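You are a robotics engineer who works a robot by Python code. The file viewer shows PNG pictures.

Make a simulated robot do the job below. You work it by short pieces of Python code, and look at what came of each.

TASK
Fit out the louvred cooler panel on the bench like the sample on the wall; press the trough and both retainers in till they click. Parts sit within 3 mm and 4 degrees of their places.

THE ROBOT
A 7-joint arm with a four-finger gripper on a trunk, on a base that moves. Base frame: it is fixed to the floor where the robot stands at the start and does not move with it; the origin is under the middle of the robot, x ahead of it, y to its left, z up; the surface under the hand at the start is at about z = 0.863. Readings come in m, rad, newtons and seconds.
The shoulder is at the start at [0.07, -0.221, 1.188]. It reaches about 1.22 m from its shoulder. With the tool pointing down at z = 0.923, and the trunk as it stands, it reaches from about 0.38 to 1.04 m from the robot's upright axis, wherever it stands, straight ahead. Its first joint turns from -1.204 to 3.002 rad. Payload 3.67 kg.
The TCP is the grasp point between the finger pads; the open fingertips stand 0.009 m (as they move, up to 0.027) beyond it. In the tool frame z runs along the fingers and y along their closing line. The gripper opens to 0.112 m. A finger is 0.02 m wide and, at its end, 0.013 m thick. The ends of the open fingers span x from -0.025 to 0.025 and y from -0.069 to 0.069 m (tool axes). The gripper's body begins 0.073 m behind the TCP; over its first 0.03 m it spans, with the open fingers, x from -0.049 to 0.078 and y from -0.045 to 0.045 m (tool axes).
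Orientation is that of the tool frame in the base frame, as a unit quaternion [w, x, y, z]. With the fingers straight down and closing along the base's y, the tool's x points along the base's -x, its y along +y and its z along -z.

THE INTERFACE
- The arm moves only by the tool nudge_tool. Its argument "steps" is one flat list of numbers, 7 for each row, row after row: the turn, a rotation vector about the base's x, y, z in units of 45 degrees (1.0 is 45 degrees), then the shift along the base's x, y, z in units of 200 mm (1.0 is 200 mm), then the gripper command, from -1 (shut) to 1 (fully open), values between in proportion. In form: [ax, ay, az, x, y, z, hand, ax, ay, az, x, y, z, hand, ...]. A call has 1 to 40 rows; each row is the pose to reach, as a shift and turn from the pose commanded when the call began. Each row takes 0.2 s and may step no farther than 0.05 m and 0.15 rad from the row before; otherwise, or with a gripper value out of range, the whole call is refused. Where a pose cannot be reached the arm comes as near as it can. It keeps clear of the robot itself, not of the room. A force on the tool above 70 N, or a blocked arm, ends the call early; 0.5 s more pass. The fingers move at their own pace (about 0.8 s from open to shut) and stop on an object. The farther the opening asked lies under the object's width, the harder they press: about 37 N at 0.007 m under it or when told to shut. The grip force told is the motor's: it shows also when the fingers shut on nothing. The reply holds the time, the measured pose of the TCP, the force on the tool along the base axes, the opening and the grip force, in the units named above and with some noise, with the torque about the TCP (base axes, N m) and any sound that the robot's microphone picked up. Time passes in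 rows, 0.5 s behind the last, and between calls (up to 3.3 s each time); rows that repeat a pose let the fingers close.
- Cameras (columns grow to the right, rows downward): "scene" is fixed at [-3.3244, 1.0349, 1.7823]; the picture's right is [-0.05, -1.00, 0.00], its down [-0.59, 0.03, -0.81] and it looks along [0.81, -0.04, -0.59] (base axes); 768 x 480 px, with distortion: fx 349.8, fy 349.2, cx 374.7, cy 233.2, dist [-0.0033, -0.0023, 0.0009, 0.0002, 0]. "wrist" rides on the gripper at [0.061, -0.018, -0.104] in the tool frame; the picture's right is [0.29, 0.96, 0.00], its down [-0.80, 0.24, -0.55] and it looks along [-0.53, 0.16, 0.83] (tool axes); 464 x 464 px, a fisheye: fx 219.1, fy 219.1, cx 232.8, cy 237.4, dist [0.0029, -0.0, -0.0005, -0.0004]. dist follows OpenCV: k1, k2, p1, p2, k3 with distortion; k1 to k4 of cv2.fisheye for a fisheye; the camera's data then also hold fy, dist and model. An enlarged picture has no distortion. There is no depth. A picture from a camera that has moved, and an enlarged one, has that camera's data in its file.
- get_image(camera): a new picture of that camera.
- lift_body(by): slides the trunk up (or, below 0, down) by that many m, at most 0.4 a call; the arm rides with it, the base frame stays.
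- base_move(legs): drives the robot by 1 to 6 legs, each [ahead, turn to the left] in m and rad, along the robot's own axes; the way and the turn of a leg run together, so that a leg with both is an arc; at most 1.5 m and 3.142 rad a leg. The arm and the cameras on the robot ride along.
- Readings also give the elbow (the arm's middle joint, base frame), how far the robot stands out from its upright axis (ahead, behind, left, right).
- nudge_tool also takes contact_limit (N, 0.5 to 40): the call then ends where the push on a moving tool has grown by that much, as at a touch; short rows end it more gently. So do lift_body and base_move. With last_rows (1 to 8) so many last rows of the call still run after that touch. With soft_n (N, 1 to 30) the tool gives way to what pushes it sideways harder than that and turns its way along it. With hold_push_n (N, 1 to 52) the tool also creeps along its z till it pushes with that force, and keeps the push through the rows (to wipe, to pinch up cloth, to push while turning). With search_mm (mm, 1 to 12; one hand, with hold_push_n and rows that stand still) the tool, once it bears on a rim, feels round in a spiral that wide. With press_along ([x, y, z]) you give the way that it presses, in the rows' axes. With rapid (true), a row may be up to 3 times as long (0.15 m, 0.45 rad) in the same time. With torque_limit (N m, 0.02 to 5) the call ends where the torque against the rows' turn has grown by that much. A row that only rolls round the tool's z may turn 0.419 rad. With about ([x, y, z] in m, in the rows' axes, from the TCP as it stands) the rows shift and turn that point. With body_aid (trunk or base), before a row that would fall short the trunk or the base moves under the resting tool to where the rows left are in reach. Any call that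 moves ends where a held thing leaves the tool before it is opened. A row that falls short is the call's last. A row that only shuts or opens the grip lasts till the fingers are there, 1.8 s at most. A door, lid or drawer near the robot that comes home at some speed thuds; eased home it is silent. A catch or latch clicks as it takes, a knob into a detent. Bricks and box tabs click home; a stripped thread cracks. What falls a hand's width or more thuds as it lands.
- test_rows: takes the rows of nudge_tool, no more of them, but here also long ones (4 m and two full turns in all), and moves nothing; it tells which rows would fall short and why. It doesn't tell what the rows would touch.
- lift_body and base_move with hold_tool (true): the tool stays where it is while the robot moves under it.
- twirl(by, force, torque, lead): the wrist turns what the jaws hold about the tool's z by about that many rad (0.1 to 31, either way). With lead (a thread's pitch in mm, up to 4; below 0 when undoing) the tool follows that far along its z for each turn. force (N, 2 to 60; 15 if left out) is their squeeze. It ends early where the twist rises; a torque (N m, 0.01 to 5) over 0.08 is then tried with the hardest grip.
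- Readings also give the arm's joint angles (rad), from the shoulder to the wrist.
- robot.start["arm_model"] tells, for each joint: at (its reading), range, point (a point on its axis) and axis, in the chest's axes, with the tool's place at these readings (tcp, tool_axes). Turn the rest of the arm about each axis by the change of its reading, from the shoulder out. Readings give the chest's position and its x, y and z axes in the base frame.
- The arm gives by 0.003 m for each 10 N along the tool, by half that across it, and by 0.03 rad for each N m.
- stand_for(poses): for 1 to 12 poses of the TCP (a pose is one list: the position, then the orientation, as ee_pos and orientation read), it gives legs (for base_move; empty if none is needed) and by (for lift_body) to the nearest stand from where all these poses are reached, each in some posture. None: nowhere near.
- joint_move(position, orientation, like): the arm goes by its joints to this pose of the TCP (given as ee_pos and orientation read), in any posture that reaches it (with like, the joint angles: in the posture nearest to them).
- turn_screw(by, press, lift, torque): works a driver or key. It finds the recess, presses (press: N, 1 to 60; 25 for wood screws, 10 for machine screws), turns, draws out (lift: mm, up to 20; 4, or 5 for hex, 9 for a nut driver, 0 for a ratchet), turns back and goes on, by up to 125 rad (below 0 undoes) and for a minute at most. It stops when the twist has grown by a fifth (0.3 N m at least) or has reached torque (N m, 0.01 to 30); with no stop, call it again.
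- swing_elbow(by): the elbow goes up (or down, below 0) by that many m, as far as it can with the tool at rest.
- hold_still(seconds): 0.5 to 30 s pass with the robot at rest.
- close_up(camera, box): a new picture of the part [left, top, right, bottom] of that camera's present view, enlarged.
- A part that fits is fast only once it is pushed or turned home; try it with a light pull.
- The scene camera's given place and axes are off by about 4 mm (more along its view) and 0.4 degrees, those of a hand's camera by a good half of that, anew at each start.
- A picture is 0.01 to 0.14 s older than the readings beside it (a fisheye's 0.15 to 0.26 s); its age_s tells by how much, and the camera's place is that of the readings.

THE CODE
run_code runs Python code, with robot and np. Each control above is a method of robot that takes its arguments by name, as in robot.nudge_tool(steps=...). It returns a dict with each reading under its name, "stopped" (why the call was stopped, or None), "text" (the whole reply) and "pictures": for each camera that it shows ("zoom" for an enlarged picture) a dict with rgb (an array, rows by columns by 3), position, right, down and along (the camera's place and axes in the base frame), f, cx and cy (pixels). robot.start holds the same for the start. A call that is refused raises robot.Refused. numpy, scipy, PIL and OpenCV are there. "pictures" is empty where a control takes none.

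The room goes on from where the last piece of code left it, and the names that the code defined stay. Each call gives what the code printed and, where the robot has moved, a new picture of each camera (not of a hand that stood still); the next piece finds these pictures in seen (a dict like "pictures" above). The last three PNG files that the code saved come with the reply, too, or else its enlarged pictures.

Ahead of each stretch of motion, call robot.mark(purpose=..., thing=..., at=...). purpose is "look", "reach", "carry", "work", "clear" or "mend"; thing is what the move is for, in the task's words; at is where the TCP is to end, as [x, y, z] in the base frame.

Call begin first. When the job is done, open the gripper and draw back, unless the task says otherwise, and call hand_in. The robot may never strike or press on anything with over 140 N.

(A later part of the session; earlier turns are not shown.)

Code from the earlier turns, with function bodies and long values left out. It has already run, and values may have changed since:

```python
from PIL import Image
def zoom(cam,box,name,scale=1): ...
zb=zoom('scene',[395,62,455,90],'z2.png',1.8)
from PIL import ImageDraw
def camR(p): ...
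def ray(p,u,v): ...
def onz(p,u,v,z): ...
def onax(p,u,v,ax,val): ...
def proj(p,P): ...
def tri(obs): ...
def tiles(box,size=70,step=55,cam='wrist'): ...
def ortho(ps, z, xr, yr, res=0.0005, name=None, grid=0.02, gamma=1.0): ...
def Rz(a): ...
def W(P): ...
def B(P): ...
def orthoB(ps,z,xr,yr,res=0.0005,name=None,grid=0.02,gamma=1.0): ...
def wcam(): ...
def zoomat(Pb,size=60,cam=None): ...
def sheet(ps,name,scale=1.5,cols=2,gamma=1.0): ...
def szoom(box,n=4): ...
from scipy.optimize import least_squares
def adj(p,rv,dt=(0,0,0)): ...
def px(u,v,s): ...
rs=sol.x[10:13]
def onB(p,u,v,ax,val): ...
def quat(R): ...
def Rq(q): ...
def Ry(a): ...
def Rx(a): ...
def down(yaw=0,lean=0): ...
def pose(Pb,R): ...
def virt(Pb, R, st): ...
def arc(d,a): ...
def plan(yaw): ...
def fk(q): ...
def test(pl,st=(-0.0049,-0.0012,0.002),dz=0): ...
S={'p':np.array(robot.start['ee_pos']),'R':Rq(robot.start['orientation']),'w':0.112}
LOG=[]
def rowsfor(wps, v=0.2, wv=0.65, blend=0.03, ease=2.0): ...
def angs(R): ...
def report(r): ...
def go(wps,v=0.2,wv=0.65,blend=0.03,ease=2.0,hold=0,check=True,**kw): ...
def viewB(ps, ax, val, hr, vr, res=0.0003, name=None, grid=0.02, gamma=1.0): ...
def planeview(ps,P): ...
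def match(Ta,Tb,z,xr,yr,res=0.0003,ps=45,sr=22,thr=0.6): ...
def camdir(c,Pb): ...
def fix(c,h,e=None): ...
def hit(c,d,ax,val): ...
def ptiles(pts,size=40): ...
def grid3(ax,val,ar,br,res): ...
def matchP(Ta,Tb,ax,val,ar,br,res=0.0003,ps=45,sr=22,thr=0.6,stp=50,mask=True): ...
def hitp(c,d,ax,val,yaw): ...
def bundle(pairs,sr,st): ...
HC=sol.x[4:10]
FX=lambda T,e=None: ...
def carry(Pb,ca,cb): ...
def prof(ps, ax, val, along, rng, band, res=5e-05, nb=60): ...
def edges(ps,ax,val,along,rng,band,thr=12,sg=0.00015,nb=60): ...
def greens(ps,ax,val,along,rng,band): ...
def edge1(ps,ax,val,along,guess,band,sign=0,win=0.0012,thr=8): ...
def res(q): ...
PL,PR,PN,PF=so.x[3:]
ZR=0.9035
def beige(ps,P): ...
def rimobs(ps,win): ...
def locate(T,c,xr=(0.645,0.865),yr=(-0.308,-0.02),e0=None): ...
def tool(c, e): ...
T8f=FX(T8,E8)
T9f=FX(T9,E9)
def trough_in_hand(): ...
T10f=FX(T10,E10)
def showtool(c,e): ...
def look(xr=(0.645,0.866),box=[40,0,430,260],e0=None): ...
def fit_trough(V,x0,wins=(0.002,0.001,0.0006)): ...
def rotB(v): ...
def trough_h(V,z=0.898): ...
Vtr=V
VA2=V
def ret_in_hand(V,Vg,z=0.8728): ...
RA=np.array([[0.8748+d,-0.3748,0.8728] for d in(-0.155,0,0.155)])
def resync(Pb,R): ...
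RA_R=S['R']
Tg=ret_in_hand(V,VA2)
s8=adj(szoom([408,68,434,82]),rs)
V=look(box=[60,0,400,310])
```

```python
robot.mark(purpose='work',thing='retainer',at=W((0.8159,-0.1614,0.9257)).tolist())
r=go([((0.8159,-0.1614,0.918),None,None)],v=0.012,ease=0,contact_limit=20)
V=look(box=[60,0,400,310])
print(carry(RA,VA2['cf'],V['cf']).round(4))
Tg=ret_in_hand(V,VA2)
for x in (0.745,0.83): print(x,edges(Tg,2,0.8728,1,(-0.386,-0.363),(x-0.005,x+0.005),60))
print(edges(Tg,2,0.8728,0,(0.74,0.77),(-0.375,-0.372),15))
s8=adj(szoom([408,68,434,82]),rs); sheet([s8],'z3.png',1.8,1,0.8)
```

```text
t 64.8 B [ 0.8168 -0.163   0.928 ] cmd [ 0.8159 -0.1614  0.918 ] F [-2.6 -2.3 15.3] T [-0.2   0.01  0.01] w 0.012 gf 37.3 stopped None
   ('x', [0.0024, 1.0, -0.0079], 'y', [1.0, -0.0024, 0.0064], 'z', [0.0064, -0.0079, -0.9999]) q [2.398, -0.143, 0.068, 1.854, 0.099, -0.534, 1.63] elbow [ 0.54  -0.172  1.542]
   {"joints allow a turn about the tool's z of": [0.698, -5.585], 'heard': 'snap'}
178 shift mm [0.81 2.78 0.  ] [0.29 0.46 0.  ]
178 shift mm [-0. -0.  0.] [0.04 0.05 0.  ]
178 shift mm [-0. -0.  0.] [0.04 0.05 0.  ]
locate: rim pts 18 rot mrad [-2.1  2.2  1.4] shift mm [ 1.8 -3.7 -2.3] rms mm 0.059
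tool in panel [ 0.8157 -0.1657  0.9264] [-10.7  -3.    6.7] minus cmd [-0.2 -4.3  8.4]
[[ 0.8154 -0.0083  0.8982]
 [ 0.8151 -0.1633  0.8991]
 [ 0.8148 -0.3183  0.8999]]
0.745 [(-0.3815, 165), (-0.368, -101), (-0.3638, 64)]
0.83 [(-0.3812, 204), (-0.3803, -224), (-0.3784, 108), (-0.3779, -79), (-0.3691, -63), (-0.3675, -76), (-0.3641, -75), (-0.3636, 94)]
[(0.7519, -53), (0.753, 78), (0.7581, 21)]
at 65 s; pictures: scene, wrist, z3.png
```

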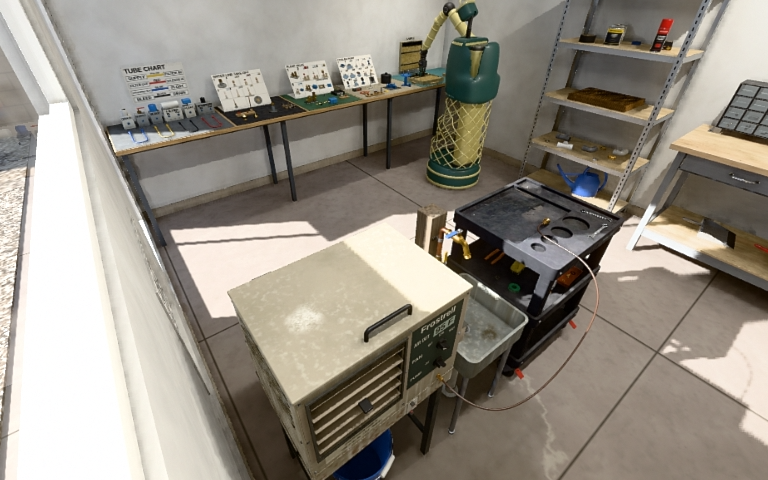

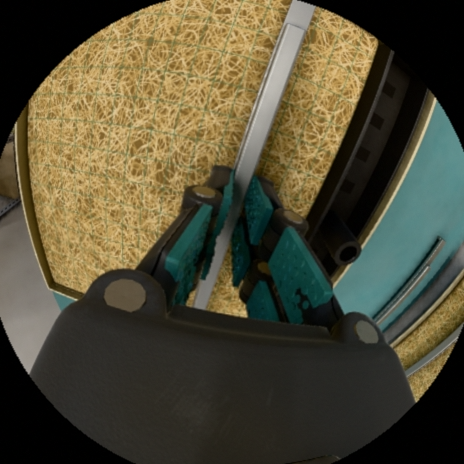

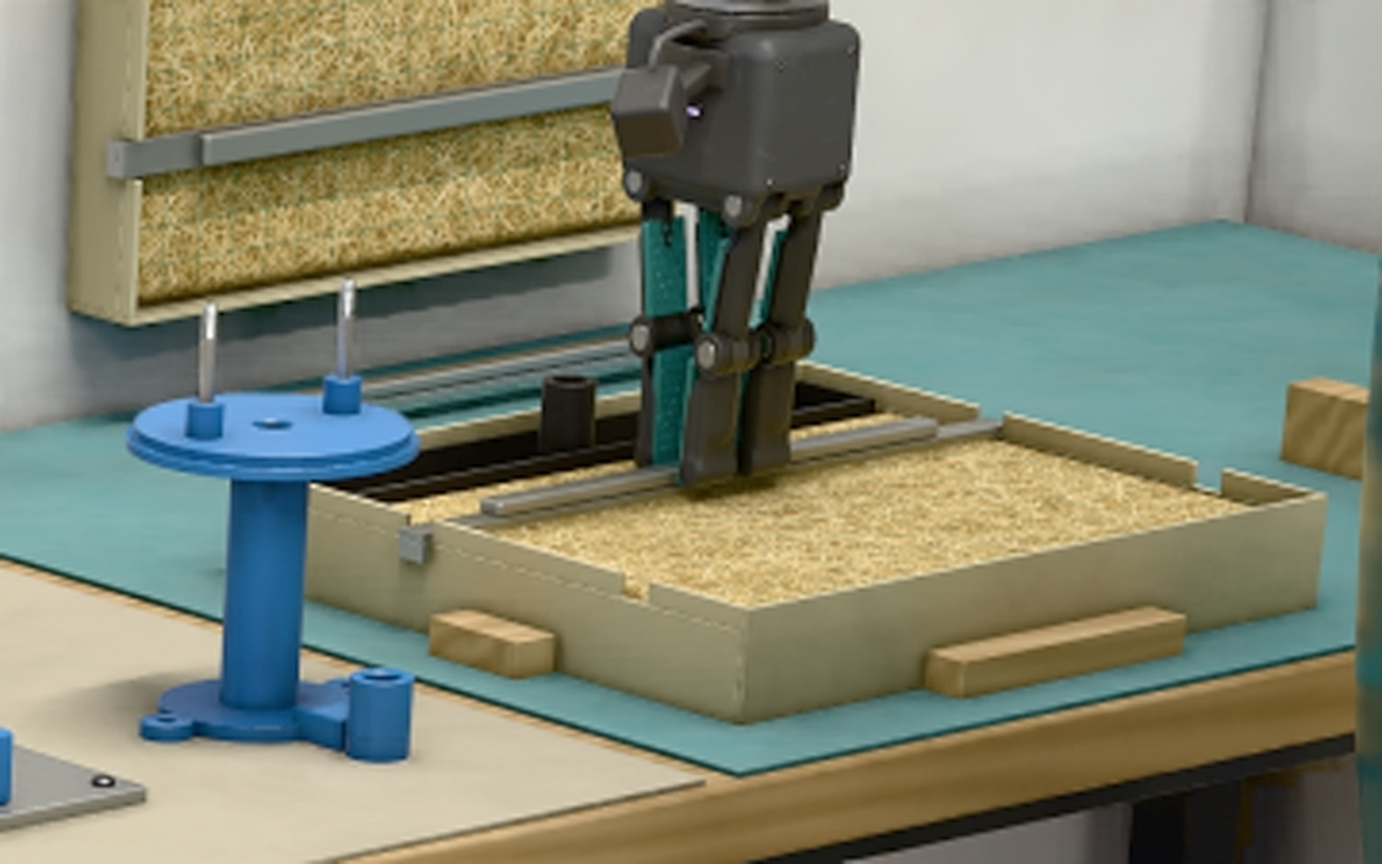

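```python
r=go([((0.8159,-0.1614,0.9285),None,None)],v=0.03,ease=1,hold=2)
V=look(box=[60,0,400,310])
print(carry(RA,VA2['cf'],V['cf']).round(4))
for nm,T in(('8',T8f),('9',T9f),('10',T10f),('tr',Vtr['T'])):
    o=B(T[0]['position']); print(nm,o.round(4))
    for y in(-0.15,-0.30,-0.37,-0.435): print('  B x',y,edges(T,2,0.8728,0,(1.07,1.115),(y-0.008,y+0.008),25))
    print('  B y',edges(T,2,0.8728,1,(-0.18,-0.12),(1.091,1.095),15),edges(T,2,0.8728,1,(-0.465,-0.40),(1.091,1.095),15))
orthoB(T8f,0.8728,(1.03,1.18),(-0.50,-0.10),res=0.0003,name='o1.png',grid=0.02,gamma=0.8);
orthoB(T9f,0.8728,(1.03,1.18),(-0.50,-0.10),res=0.0003,name='o2.png',grid=0.02,gamma=0.8);
orthoB(T8f,0.905,(1.08,1.20),(-0.50,-0.10),res=0.0003,name='o3.png',grid=0.02,gamma=0.8);
```

```text
t 65.9 B [ 0.8169 -0.1631  0.928 ] cmd [ 0.8159 -0.1614  0.9285] F [-1.9 -2.1 -6.9] T [-0.13 -0.12  0.01] w 0.012 gf 36.8 stopped None
   ('x', [0.0024, 1.0, -0.0088], 'y', [1.0, -0.0024, 0.0047], 'z', [0.0046, -0.0089, -1.0]) q [2.403, -0.143, 0.068, 1.857, 0.101, -0.536, 1.628] elbow [ 0.535 -0.178  1.543]
   {'mean force': [-0.68, -3.22, -6.19], "joints allow a turn about the tool's z of": [0.698, -5.585]}
177 shift mm [0.84 2.73 0.  ] [0.29 0.45 0.  ]
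178 shift mm [-0. -0.  0.] [0.04 0.05 0.  ]
178 shift mm [-0. -0.  0.] [0.04 0.05 0.  ]
locate: rim pts 18 rot mrad [-2.3  1.7  1.5] shift mm [ 1.7 -3.6 -2.3] rms mm 0.058
tool in panel [ 0.8158 -0.1657  0.9264] [-10.6  -1.5   6.8] minus cmd [-0.1 -4.3 -2.1]
[[ 0.8154 -0.0083  0.8982]
 [ 0.8151 -0.1633  0.8991]
 [ 0.8148 -0.3183  0.8999]]
8 [ 0.9132 -0.1999  1.0836]
  B x -0.15 [(1.0874, 102), (1.0881, -72), (1.1013, -37)]
  B x -0.3 [(1.0815, -43), (1.0845, 66), (1.0873, 175), (1.088, -171), (1.0929, 81), (1.095, -94), (1.1049, -35)]
  B x -0.37 [(1.0815, -52), (1.0845, 68), (1.0873, 127), (1.0881, -113), (1.0927, 58), (1.0952, -52), (1.1046, -28)]
  B x -0.435 [(1.0815, -33), (1.0845, 65), (1.0873, 114), (1.0881, -26), (1.1012, -50)]
  B y [(-0.1763, 46), (-0.167, 161), (-0.1505, -83), (-0.1458, 16), (-0.1445, -16), (-0.1433, 24), (-0.1414, -28), (-0.1398, 53), (-0.1308, -105), (-0.1289, 114), (-0.1282, -37)] [(-0.4618, 85), (-0.4508, 47)]
9 [ 0.923  -0.2045  1.0215]
  B x -0.15 [(1.0807, -57), (1.0856, 78), (1.0893, 182), (1.09, -166), (1.0924, -37)]
  B x -0.3 [(1.0806, -59), (1.0855, 83), (1.0892, 162), (1.09, -180), (1.091, -26), (1.0962, 61), (1.0989, -73)]
  B x -0.37 [(1.0806, -64), (1.0855, 83), (1.0892, 113), (1.09, -118), (1.096, 52), (1.0991, -46), (1.1087, -32)]
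  B x -0.435 []
  B y [(-0.1702, 32)] []
10 [ 0.8414 -0.1821  1.0687]
  B x -0.15 []
  B x -0.3 [(1.0771, -43)]
  B x -0.37 [(1.077, -59), (1.0829, 76), (1.0871, 100), (1.088, -116), (1.0906, 26), (1.0946, 48), (1.0977, -54), (1.1069, -25)]
  B x -0.435 [(1.083, 35), (1.0872, 55), (1.1013, -25)]
  B y [] [(-0.4382, 101), (-0.4143, -15)]
tr [ 0.8406 -0.1816  1.039 ]
  B x -0.15 []
  B x -0.3 []
  B x -0.37 [(1.0746, -61), (1.0818, 74), (1.0867, 96), (1.0877, -117), (1.0954, 44), (1.0988, -46), (1.1088, 27)]
  B x -0.435 []
  B y [] [(-0.411, 63)]
at 66 s; pictures: scene, wrist, o1.png, o2.png, o3.png
```

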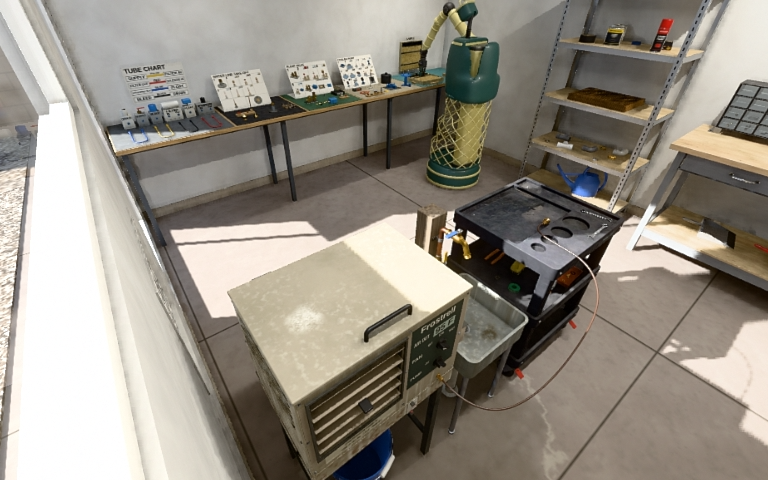

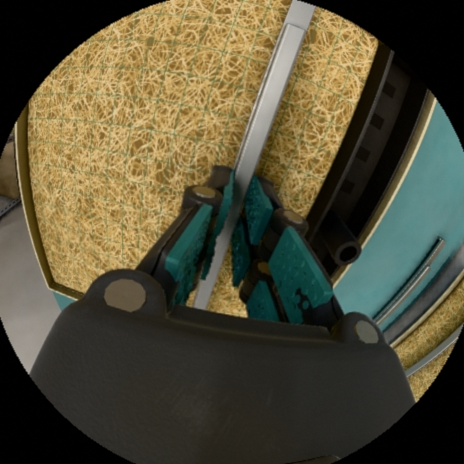

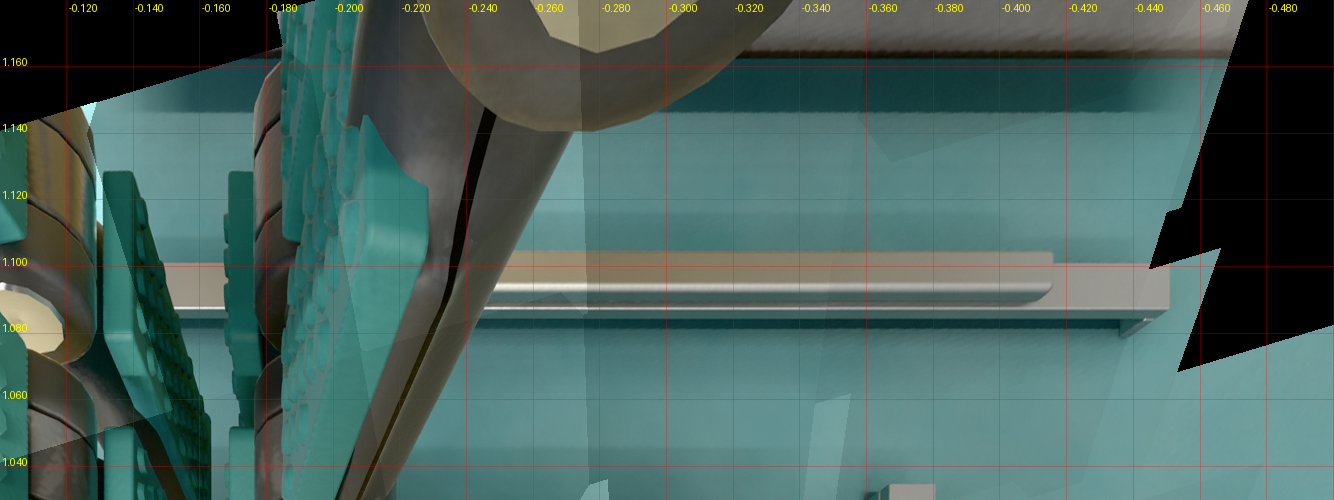

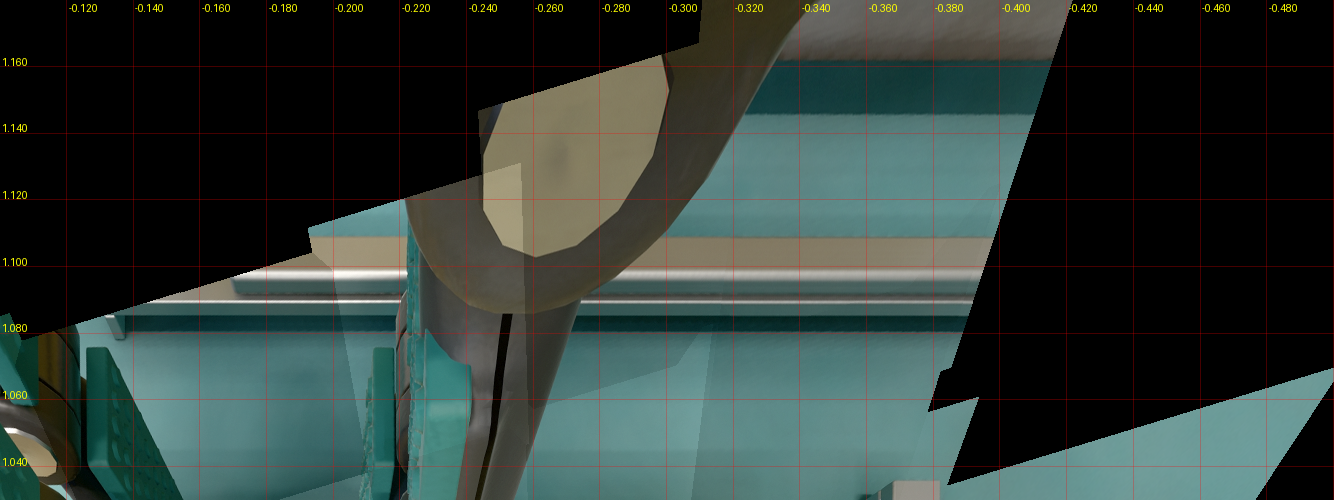

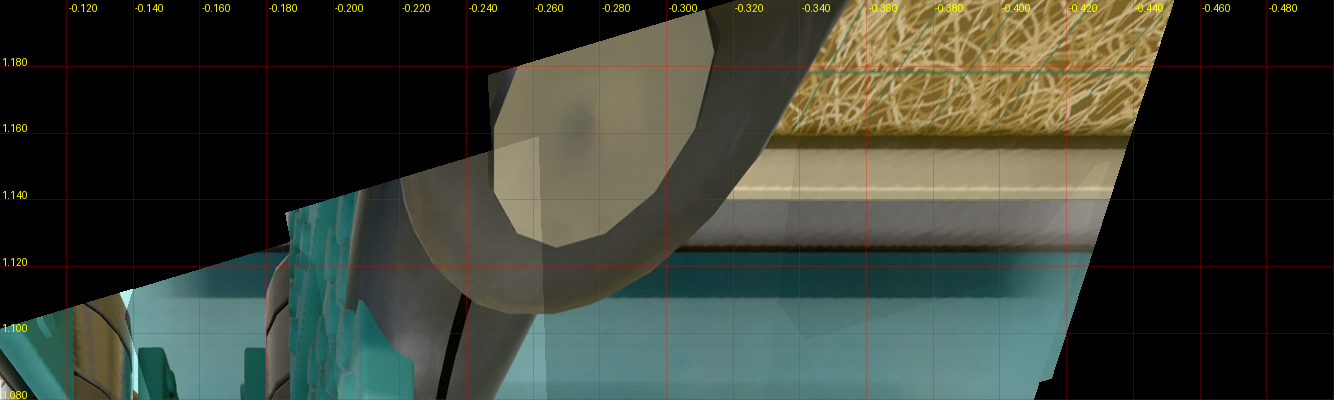

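```python
robot.mark(purpose='clear',thing='retainer',at=W((0.8159,-0.1614,0.928)).tolist())
r=go([((0.8159,-0.1614,0.928),None,0.026)],ease=0)
robot.mark(purpose='reach',thing='second retainer',at=W((1.0895,-0.287,0.901)).tolist())
r=go([((0.818,-0.1625,0.966),None,None),((0.96,-0.23,0.968),down(-90,4),None),((1.078,-0.285,0.925),down(-90,7),None),((1.0895,-0.287,0.918),None,None),((1.0895,-0.287,0.907),None,None)],v=0.13,blend=0.012,hold=1)
cB=wcam(); TB=tiles([0,0,400,310],size=56,step=48)
sB=adj(szoom([396,46,446,77]),rs); sheet([sB],'z3.png',1.8,1,0.8)
EB=locate(TB,cB,xr=(0.76,0.866),e0=np.r_[0,0,0,W([0.002,-0.003,-0.001])]); showtool(cB,EB)
orthoB(FX(TB,EB),0.8728,(0.80,1.16),(-0.45,-0.10),res=0.0003,name='o1.png',grid=0.02,gamma=0.8);
```

```text
t 67.7 B [ 0.8156 -0.1615  0.9298] cmd [ 0.8159 -0.1614  0.928 ] F [0.3 0.6 0. ] T [ 0.03  0.01 -0.01] w 0.0264 gf 0.1 stopped None
   ('x', [0.0006, 1.0, 0.0029], 'y', [1.0, -0.0007, 0.0098], 'z', [0.0098, 0.0029, -0.9999]) q [2.405, -0.138, 0.07, 1.859, 0.103, -0.531, 1.625] elbow [ 0.534 -0.179  1.542]
   {"joints allow a turn about the tool's z of": [0.698, -5.585]}
t 71.1 B [ 1.0901 -0.2869  0.9086] cmd [ 1.0895 -0.287   0.907 ] F [0.3 0.1 0.1] T [-0.01 -0.    0.03] w 0.0264 gf 0.1 stopped None
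   ('x', [-0.0044, 1.0, -0.0041], 'y', [0.9926, 0.0049, 0.1215], 'z', [0.1215, -0.0036, -0.9926]) q [2.011, 0.016, -0.045, 1.051, 0.049, -0.836, 1.501] elbow [ 0.647 -0.261  1.379]
   {"joints allow a turn about the tool's z of": [1.745, -5.061]}
none
Traceback (most recent call last):
  File "code52", line 8, in <module>
    EB=locate(TB,cB,xr=(0.76,0.866),e0=np.r_[0,0,0,W([0.002,-0.003,-0.001])]); showtool(cB,EB)
  File "code29", line 21, in locate
    d=camdir(cf,M[:,1]); O=rimobs(Tf,0.0012 if it==1 else 0.0006) if it else []
                ~^^^^^
IndexError: too many indices for array: array is 1-dimensional, but 2 were indexed
at 71 s; pictures: scene, wrist, z3.png
```

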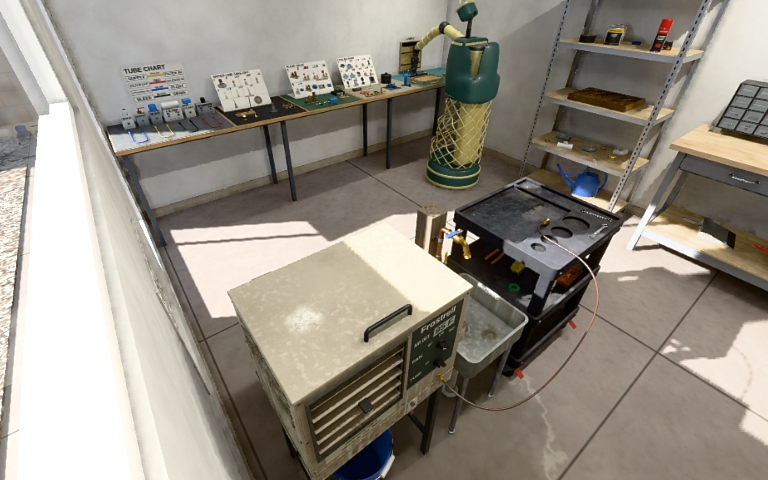

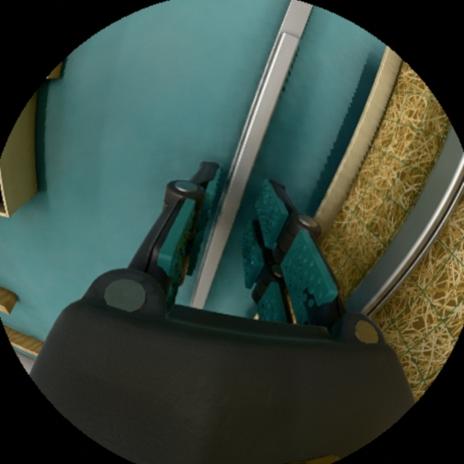

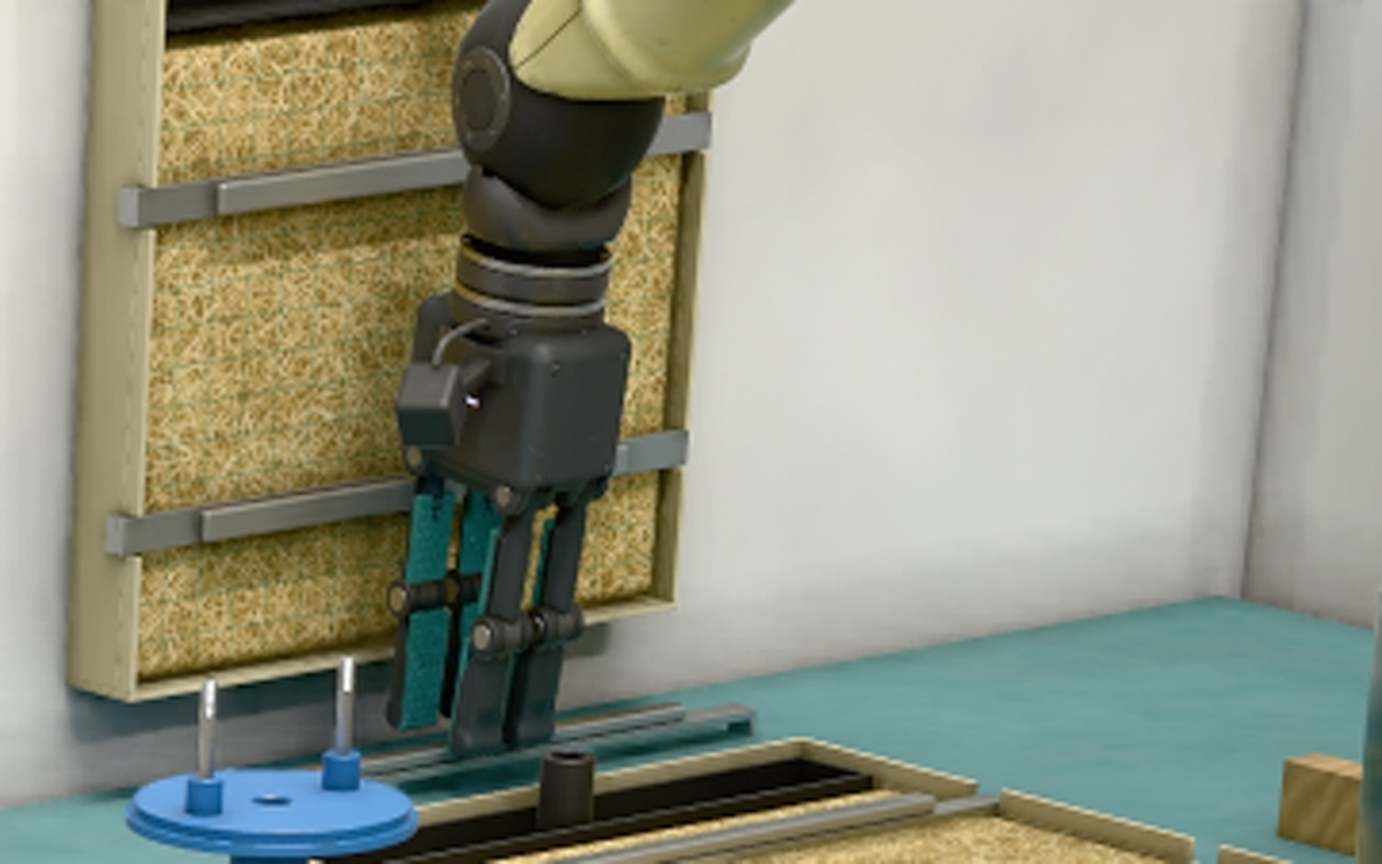

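```python
EB=np.r_[0,0,0,W([0.002,-0.003,-0.0012])]; TBf=FX(TB,EB); showtool(cB,EB); print(B(fix(cB,HC,EB)['position']))
for y in(-0.155,-0.162,-0.19,-0.24,-0.34,-0.39): print('  B x',y,edges(TBf,2,0.8728,0,(1.078,1.112),(y-0.005,y+0.005),25))
print('rib end',edges(TBf,2,0.8728,1,(-0.18,-0.15),(1.093,1.097),15))
print('rim far',edges(TBf,2,ZR,0,(0.915,0.94),(-0.315,-0.30),15),'corner',edges(TBf,2,ZR,1,(-0.33,-0.31),(0.924,0.926),15))
orthoB(TBf,0.8728,(0.89,1.16),(-0.45,-0.10),res=0.00025,name='o1.png',grid=0.02,gamma=0.8);
```

```text
tool in panel [ 1.0923 -0.2902  0.9076] [-2.9  0.3  4. ] minus cmd [ 2.8 -3.2  0.6]
[ 1.06174881 -0.22758853  1.00748125]
  B x -0.155 [(1.0888, 266), (1.0892, -119), (1.1022, -225), (1.103, 135)]
  B x -0.162 [(1.0887, 275), (1.0892, -127), (1.1021, -223), (1.1029, 132)]
  B x -0.19 [(1.0887, 315), (1.0892, -161), (1.09, -180), (1.0913, 143), (1.0927, -147), (1.1012, -93), (1.1025, -174), (1.1037, 122)]
  B x -0.24 [(1.0878, 31), (1.0886, 303), (1.089, -163), (1.0898, -172), (1.0911, 145), (1.0925, -151), (1.1011, -72), (1.1024, -158), (1.1035, 80)]
  B x -0.34 [(1.084, 120), (1.0876, 45), (1.0883, 106), (1.0888, -50), (1.0896, -68), (1.0905, 53), (1.1021, -139), (1.1032, 53)]
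  B x -0.39 [(1.0882, 114), (1.0887, -50), (1.0894, -111), (1.0908, 42), (1.1019, -182), (1.1031, 48)]
rib end [(-0.1696, -52), (-0.1689, -46), (-0.1685, 135)]
rim far [(0.9225, 25), (0.9319, -16), (0.9324, 270), (0.9352, -106)] corner [(-0.3137, 200), (-0.3116, 22), (-0.3108, -151)]
at 71 s; pictures: o1.png
```

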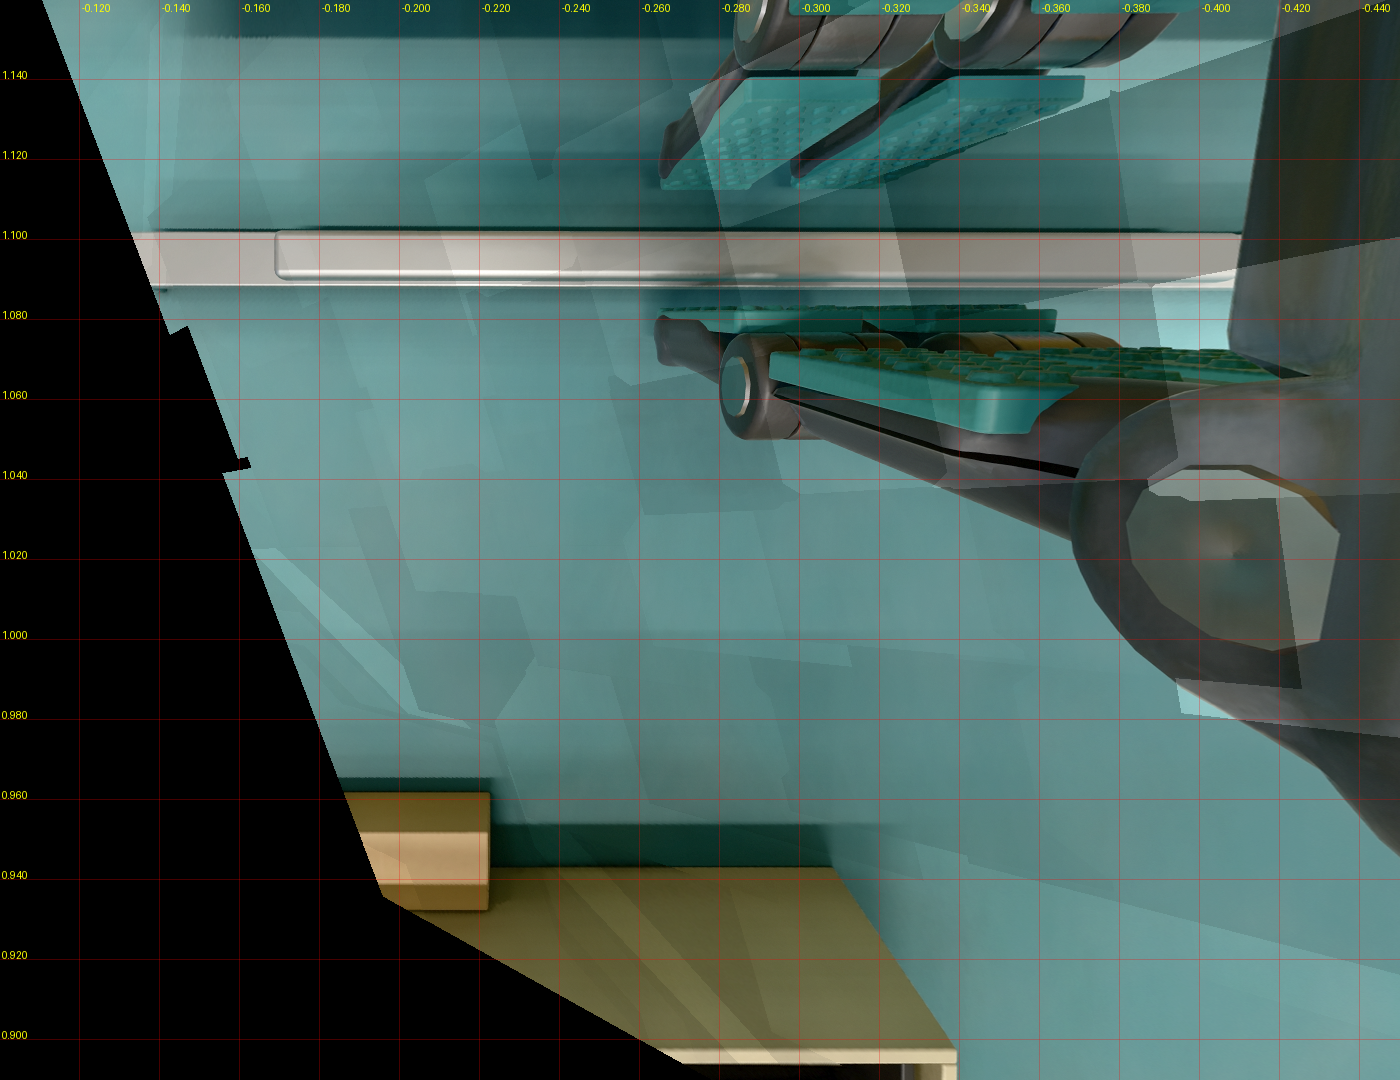

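```python
print(LOG[-1]['text']); print(cB['age_s'])
sC=szoom([402,60,424,75]); 
def draw(p,pts,name,s=1.8,gamma=0.8):
    im=Image.fromarray((255*(p['rgb']/255.)**gamma).astype(np.uint8)); im=im.resize((int(im.width*s),int(im.height*s)),Image.LANCZOS); d=ImageDraw.Draw(im)
    for P in pts:
        u,v=(proj(p,W(P))+0.5)*s-0.5; d.line([(u-5,v),(u+5,v)],fill=(255,0,0)); d.line([(u,v-5),(u,v+5)],fill=(255,0,0))
    im.save(name)
ob=[((PN,PL,ZR),(640,558)),((PN,PR,ZR),(1127,462)),((PF,PR,ZR),(690,350))]
so=least_squares(lambda q:np.r_[np.concatenate([proj(adj(zb,q),W(P))-px(*uv,1.8) for P,uv in ob]),q/0.007],rs); rs2=so.x; print(so.fun.round(1))
pB,RBt=tool(cB,EB)
tp=[pB+RBt@np.array(a) for a in([0.0275,0.0132,0.0268],[0.0275,-0.0132,0.0268],[0.0275,0.0262,-0.0225],[0.0275,-0.0262,-0.0225],[0.0275,0.028,-0.078],[0.0275,-0.028,-0.078])]
draw(adj(sC,rs2),tp+[(PF,PR,ZR),(1.0873,-0.4508,0.8728),(1.1013,-0.4508,0.8728),(1.0873,-0.2,0.8728),(1.0873,-0.35,0.8728),(0.9009,-0.1634,0.9205)],'z3.png')
```

```text
time_s: 71.1
ee_pos: [1.0602, 0.3828, 0.9086]
orientation: [0.03, 0.462, 0.885, 0.053]
force: [0.2, 0.2, 0.1]
torque: [-0.01, -0.01, 0.03]
gripper_width: 0.0264
grasp_force: 0.1
joint angles: [2.011, 0.016, -0.045, 1.051, 0.049, -0.836, 1.501]
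elbow: [0.6803, 0.1525, 1.3787]
joints allow a turn about the tool's z of: [1.745, -5.061]
trunk travel left (down, up): [-0.635, 0.205]
robot x, y, heading: [0.0918, 0.0334, 0.595]
stands out: [1.028, 0.28, 0.3, 0.303]
chest position: [0.0937, 0.0286, 1.1871]
chest axes: [[0.8252, 0.5649, -0.0002], [-0.5649, 0.8252, 0.0001], [0.0002, 0.0, 1.0]]
0.235
[ 1.6 -0.3 -0.3  0.2 -1.3  0.1 -0.5  0.7 -0. ]
at 71 s; pictures: z3.png
```

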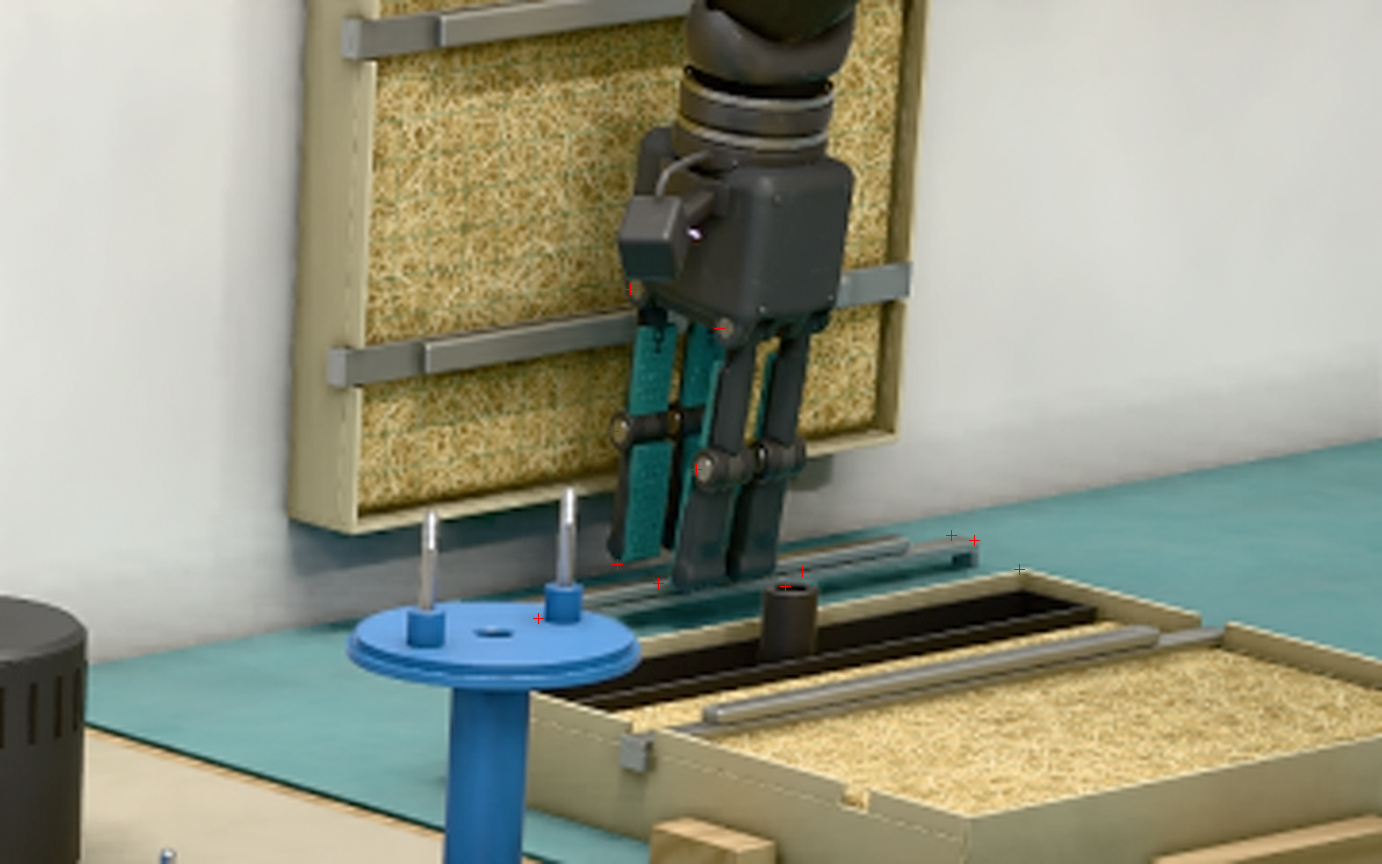

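```python
def lookB():
    c=wcam(); T=[robot.close_up(camera='wrist',box=b)['pictures']['zoom'] for b in([265,0,321,56],[250,45,306,101],[232,90,288,146],[215,135,271,191],[195,180,251,236],[180,225,236,281],[170,260,226,316],[0,180,50,230])]
    Tf=FX(T,EB); showtool(c,EB); print(c['age_s'],B(fix(c,HC,EB)['position']))
    for y in(-0.16,-0.24,-0.39): print('  B x',y,edges(Tf,2,0.8728,0,(1.078,1.112),(y-0.005,y+0.005),25))
    print('rib end',edges(Tf,2,0.8728,1,(-0.18,-0.15),(1.093,1.097),15))
    print('rim far',edges(Tf,2,ZR,0,(0.915,0.94),(-0.312,-0.30),15),'corner',edges(Tf,2,ZR,1,(-0.33,-0.31),(0.922,0.926),15))
    return dict(c=c,T=Tf,cf=fix(c,HC,EB))
VB=lookB()
orthoB(VB['T'],0.8728,(1.05,1.14),(-0.45,-0.10),res=0.00025,name='o1.png',grid=0.02,gamma=0.8);
```

```text
tool in panel [ 1.0923 -0.2902  0.9076] [-2.9  0.3  4. ] minus cmd [ 2.8 -3.2  0.6]
0.235 [ 1.06174881 -0.22758853  1.00748125]
  B x -0.16 [(1.0886, 225), (1.0893, -97), (1.1021, -194), (1.1029, 96)]
  B x -0.24 [(1.0786, 34), (1.0879, 31), (1.0886, 289), (1.0891, -158), (1.0899, -162), (1.0912, 135), (1.0925, -148), (1.101, -65), (1.1024, -139), (1.1035, 72)]
  B x -0.39 [(1.0875, 30), (1.0882, 97), (1.0887, -34), (1.0895, -74), (1.0905, 46), (1.102, -173), (1.1031, 43)]
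rib end [(-0.1695, -55), (-0.1684, 58)]
rim far [(0.9204, 29), (0.9324, 307), (0.9353, -115)] corner [(-0.3136, 194), (-0.3116, 21), (-0.3108, -151)]
at 71 s; pictures: o1.png
```

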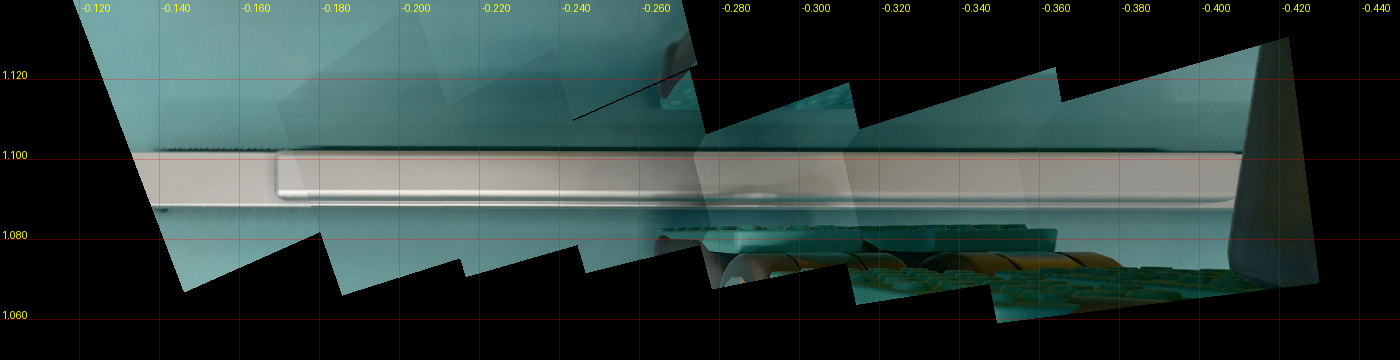

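```python
r=go([((1.0903,-0.2875,0.9003),None,0.022)],v=0.02,ease=1)
VB=lookB()
orthoB(VB['T'],0.8728,(1.05,1.14),(-0.45,-0.10),res=0.00025,name='o1.png',grid=0.02,gamma=0.8);
```

```text
t 72.0 B [ 1.0905 -0.288   0.9014] cmd [ 1.0903 -0.2875  0.9003] F [ 0.  -0.1 -0.4] T [0.01 0.05 0.01] w 0.0226 gf 0.0 stopped None
   ('x', [-0.0044, 1.0, -0.005], 'y', [0.9923, 0.0049, 0.1242], 'z', [0.1242, -0.0044, -0.9923]) q [2.0, 0.016, -0.045, 1.047, 0.049, -0.831, 1.499] elbow [ 0.651 -0.264  1.368]
   {"joints allow a turn about the tool's z of": [1.745, -5.061]}
tool in panel [ 1.094  -0.2918  0.9011] [-3.9 -0.9  5.8] minus cmd [ 3.7 -4.3  0.8]
0.239 [ 1.06324884 -0.2291109   1.00088009]
  B x -0.16 [(1.0893, 211), (1.0899, -93), (1.1031, -174), (1.1038, 85)]
  B x -0.24 [(1.0789, 32), (1.0887, 33), (1.0895, 314), (1.0899, -177), (1.0908, -172), (1.0921, 145), (1.0935, -163), (1.1023, -63), (1.1036, -154), (1.1045, 69)]
  B x -0.39 [(1.0887, 30), (1.0894, 93), (1.0899, -38), (1.0907, -67), (1.0917, 47), (1.1036, -174), (1.1045, 70)]
rib end [(-0.1697, -59), (-0.1686, 60)]
rim far [(0.9297, 28), (0.9311, -17)] corner []
at 72 s; pictures: scene, wrist, o1.png
```

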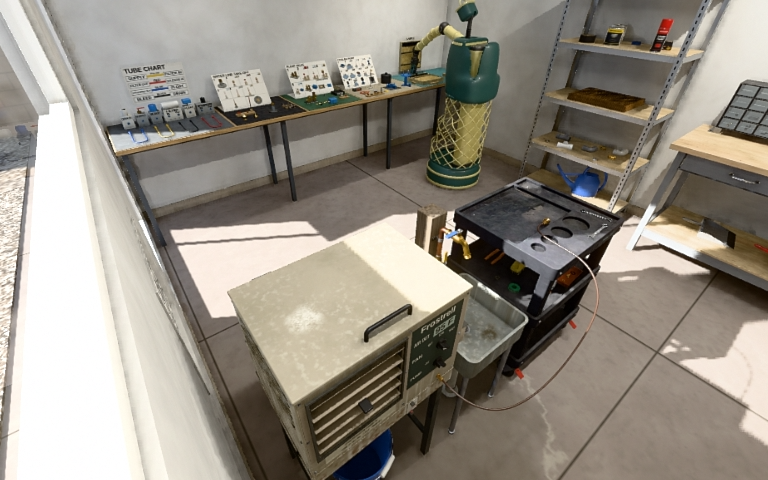

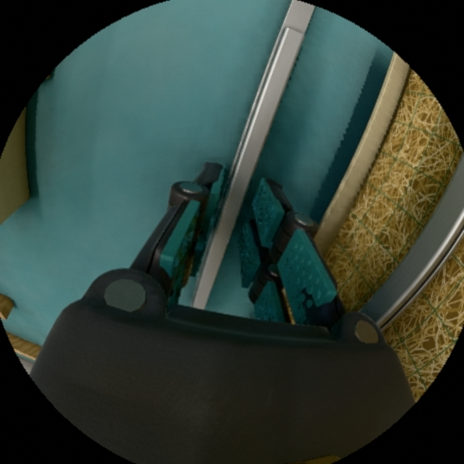

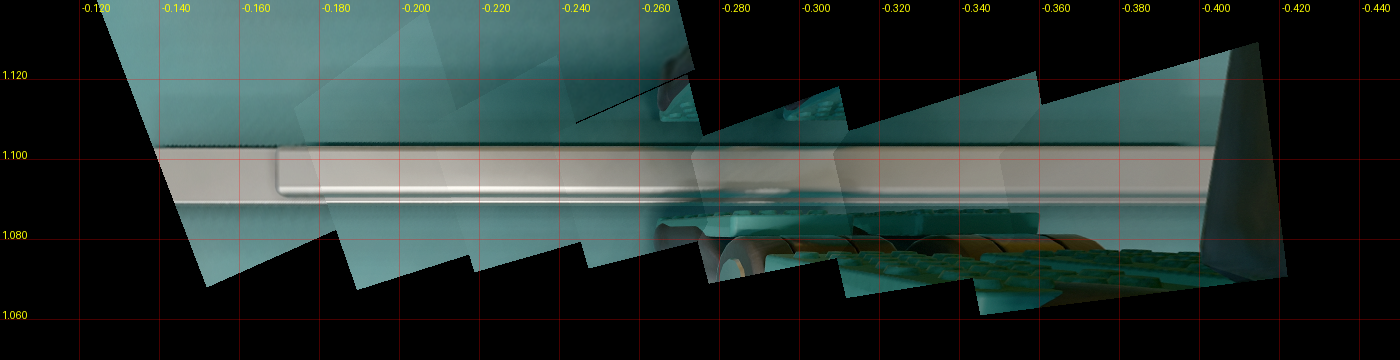

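```python
Tl=FX(tiles([0,40,100,260],size=50,step=40),EB)
orthoB(Tl+VB['T'],0.8625,(0.88,1.12),(-0.40,-0.10),res=0.0003,name='o1.png',grid=0.02,gamma=0.8);
orthoB(TBf,0.8625,(0.88,1.12),(-0.40,-0.10),res=0.0003,name='o2.png',grid=0.02,gamma=0.8);
sC=szoom([402,62,424,77]); pB,RBt=tool(VB['c'],EB)
tp=[pB+RBt@np.array(a) for a in([0.0275,0.0113,0.0268],[0.0275,-0.0113,0.0268],[0.0275,0.0243,-0.0225],[0.0275,-0.0243,-0.0225],[0.0275,0.028,-0.078],[0.0275,-0.028,-0.078])]
draw(adj(sC,rs2),tp+[(PF,PR,ZR),(1.0873,-0.4508,0.8728),(1.1013,-0.4508,0.8728),(1.0873,-0.2,0.8728),(1.0873,-0.35,0.8728),(0.9009,-0.1634,0.9205)],'z3.png')
```

```text
at 72 s; pictures: o1.png, o2.png, z3.png
```

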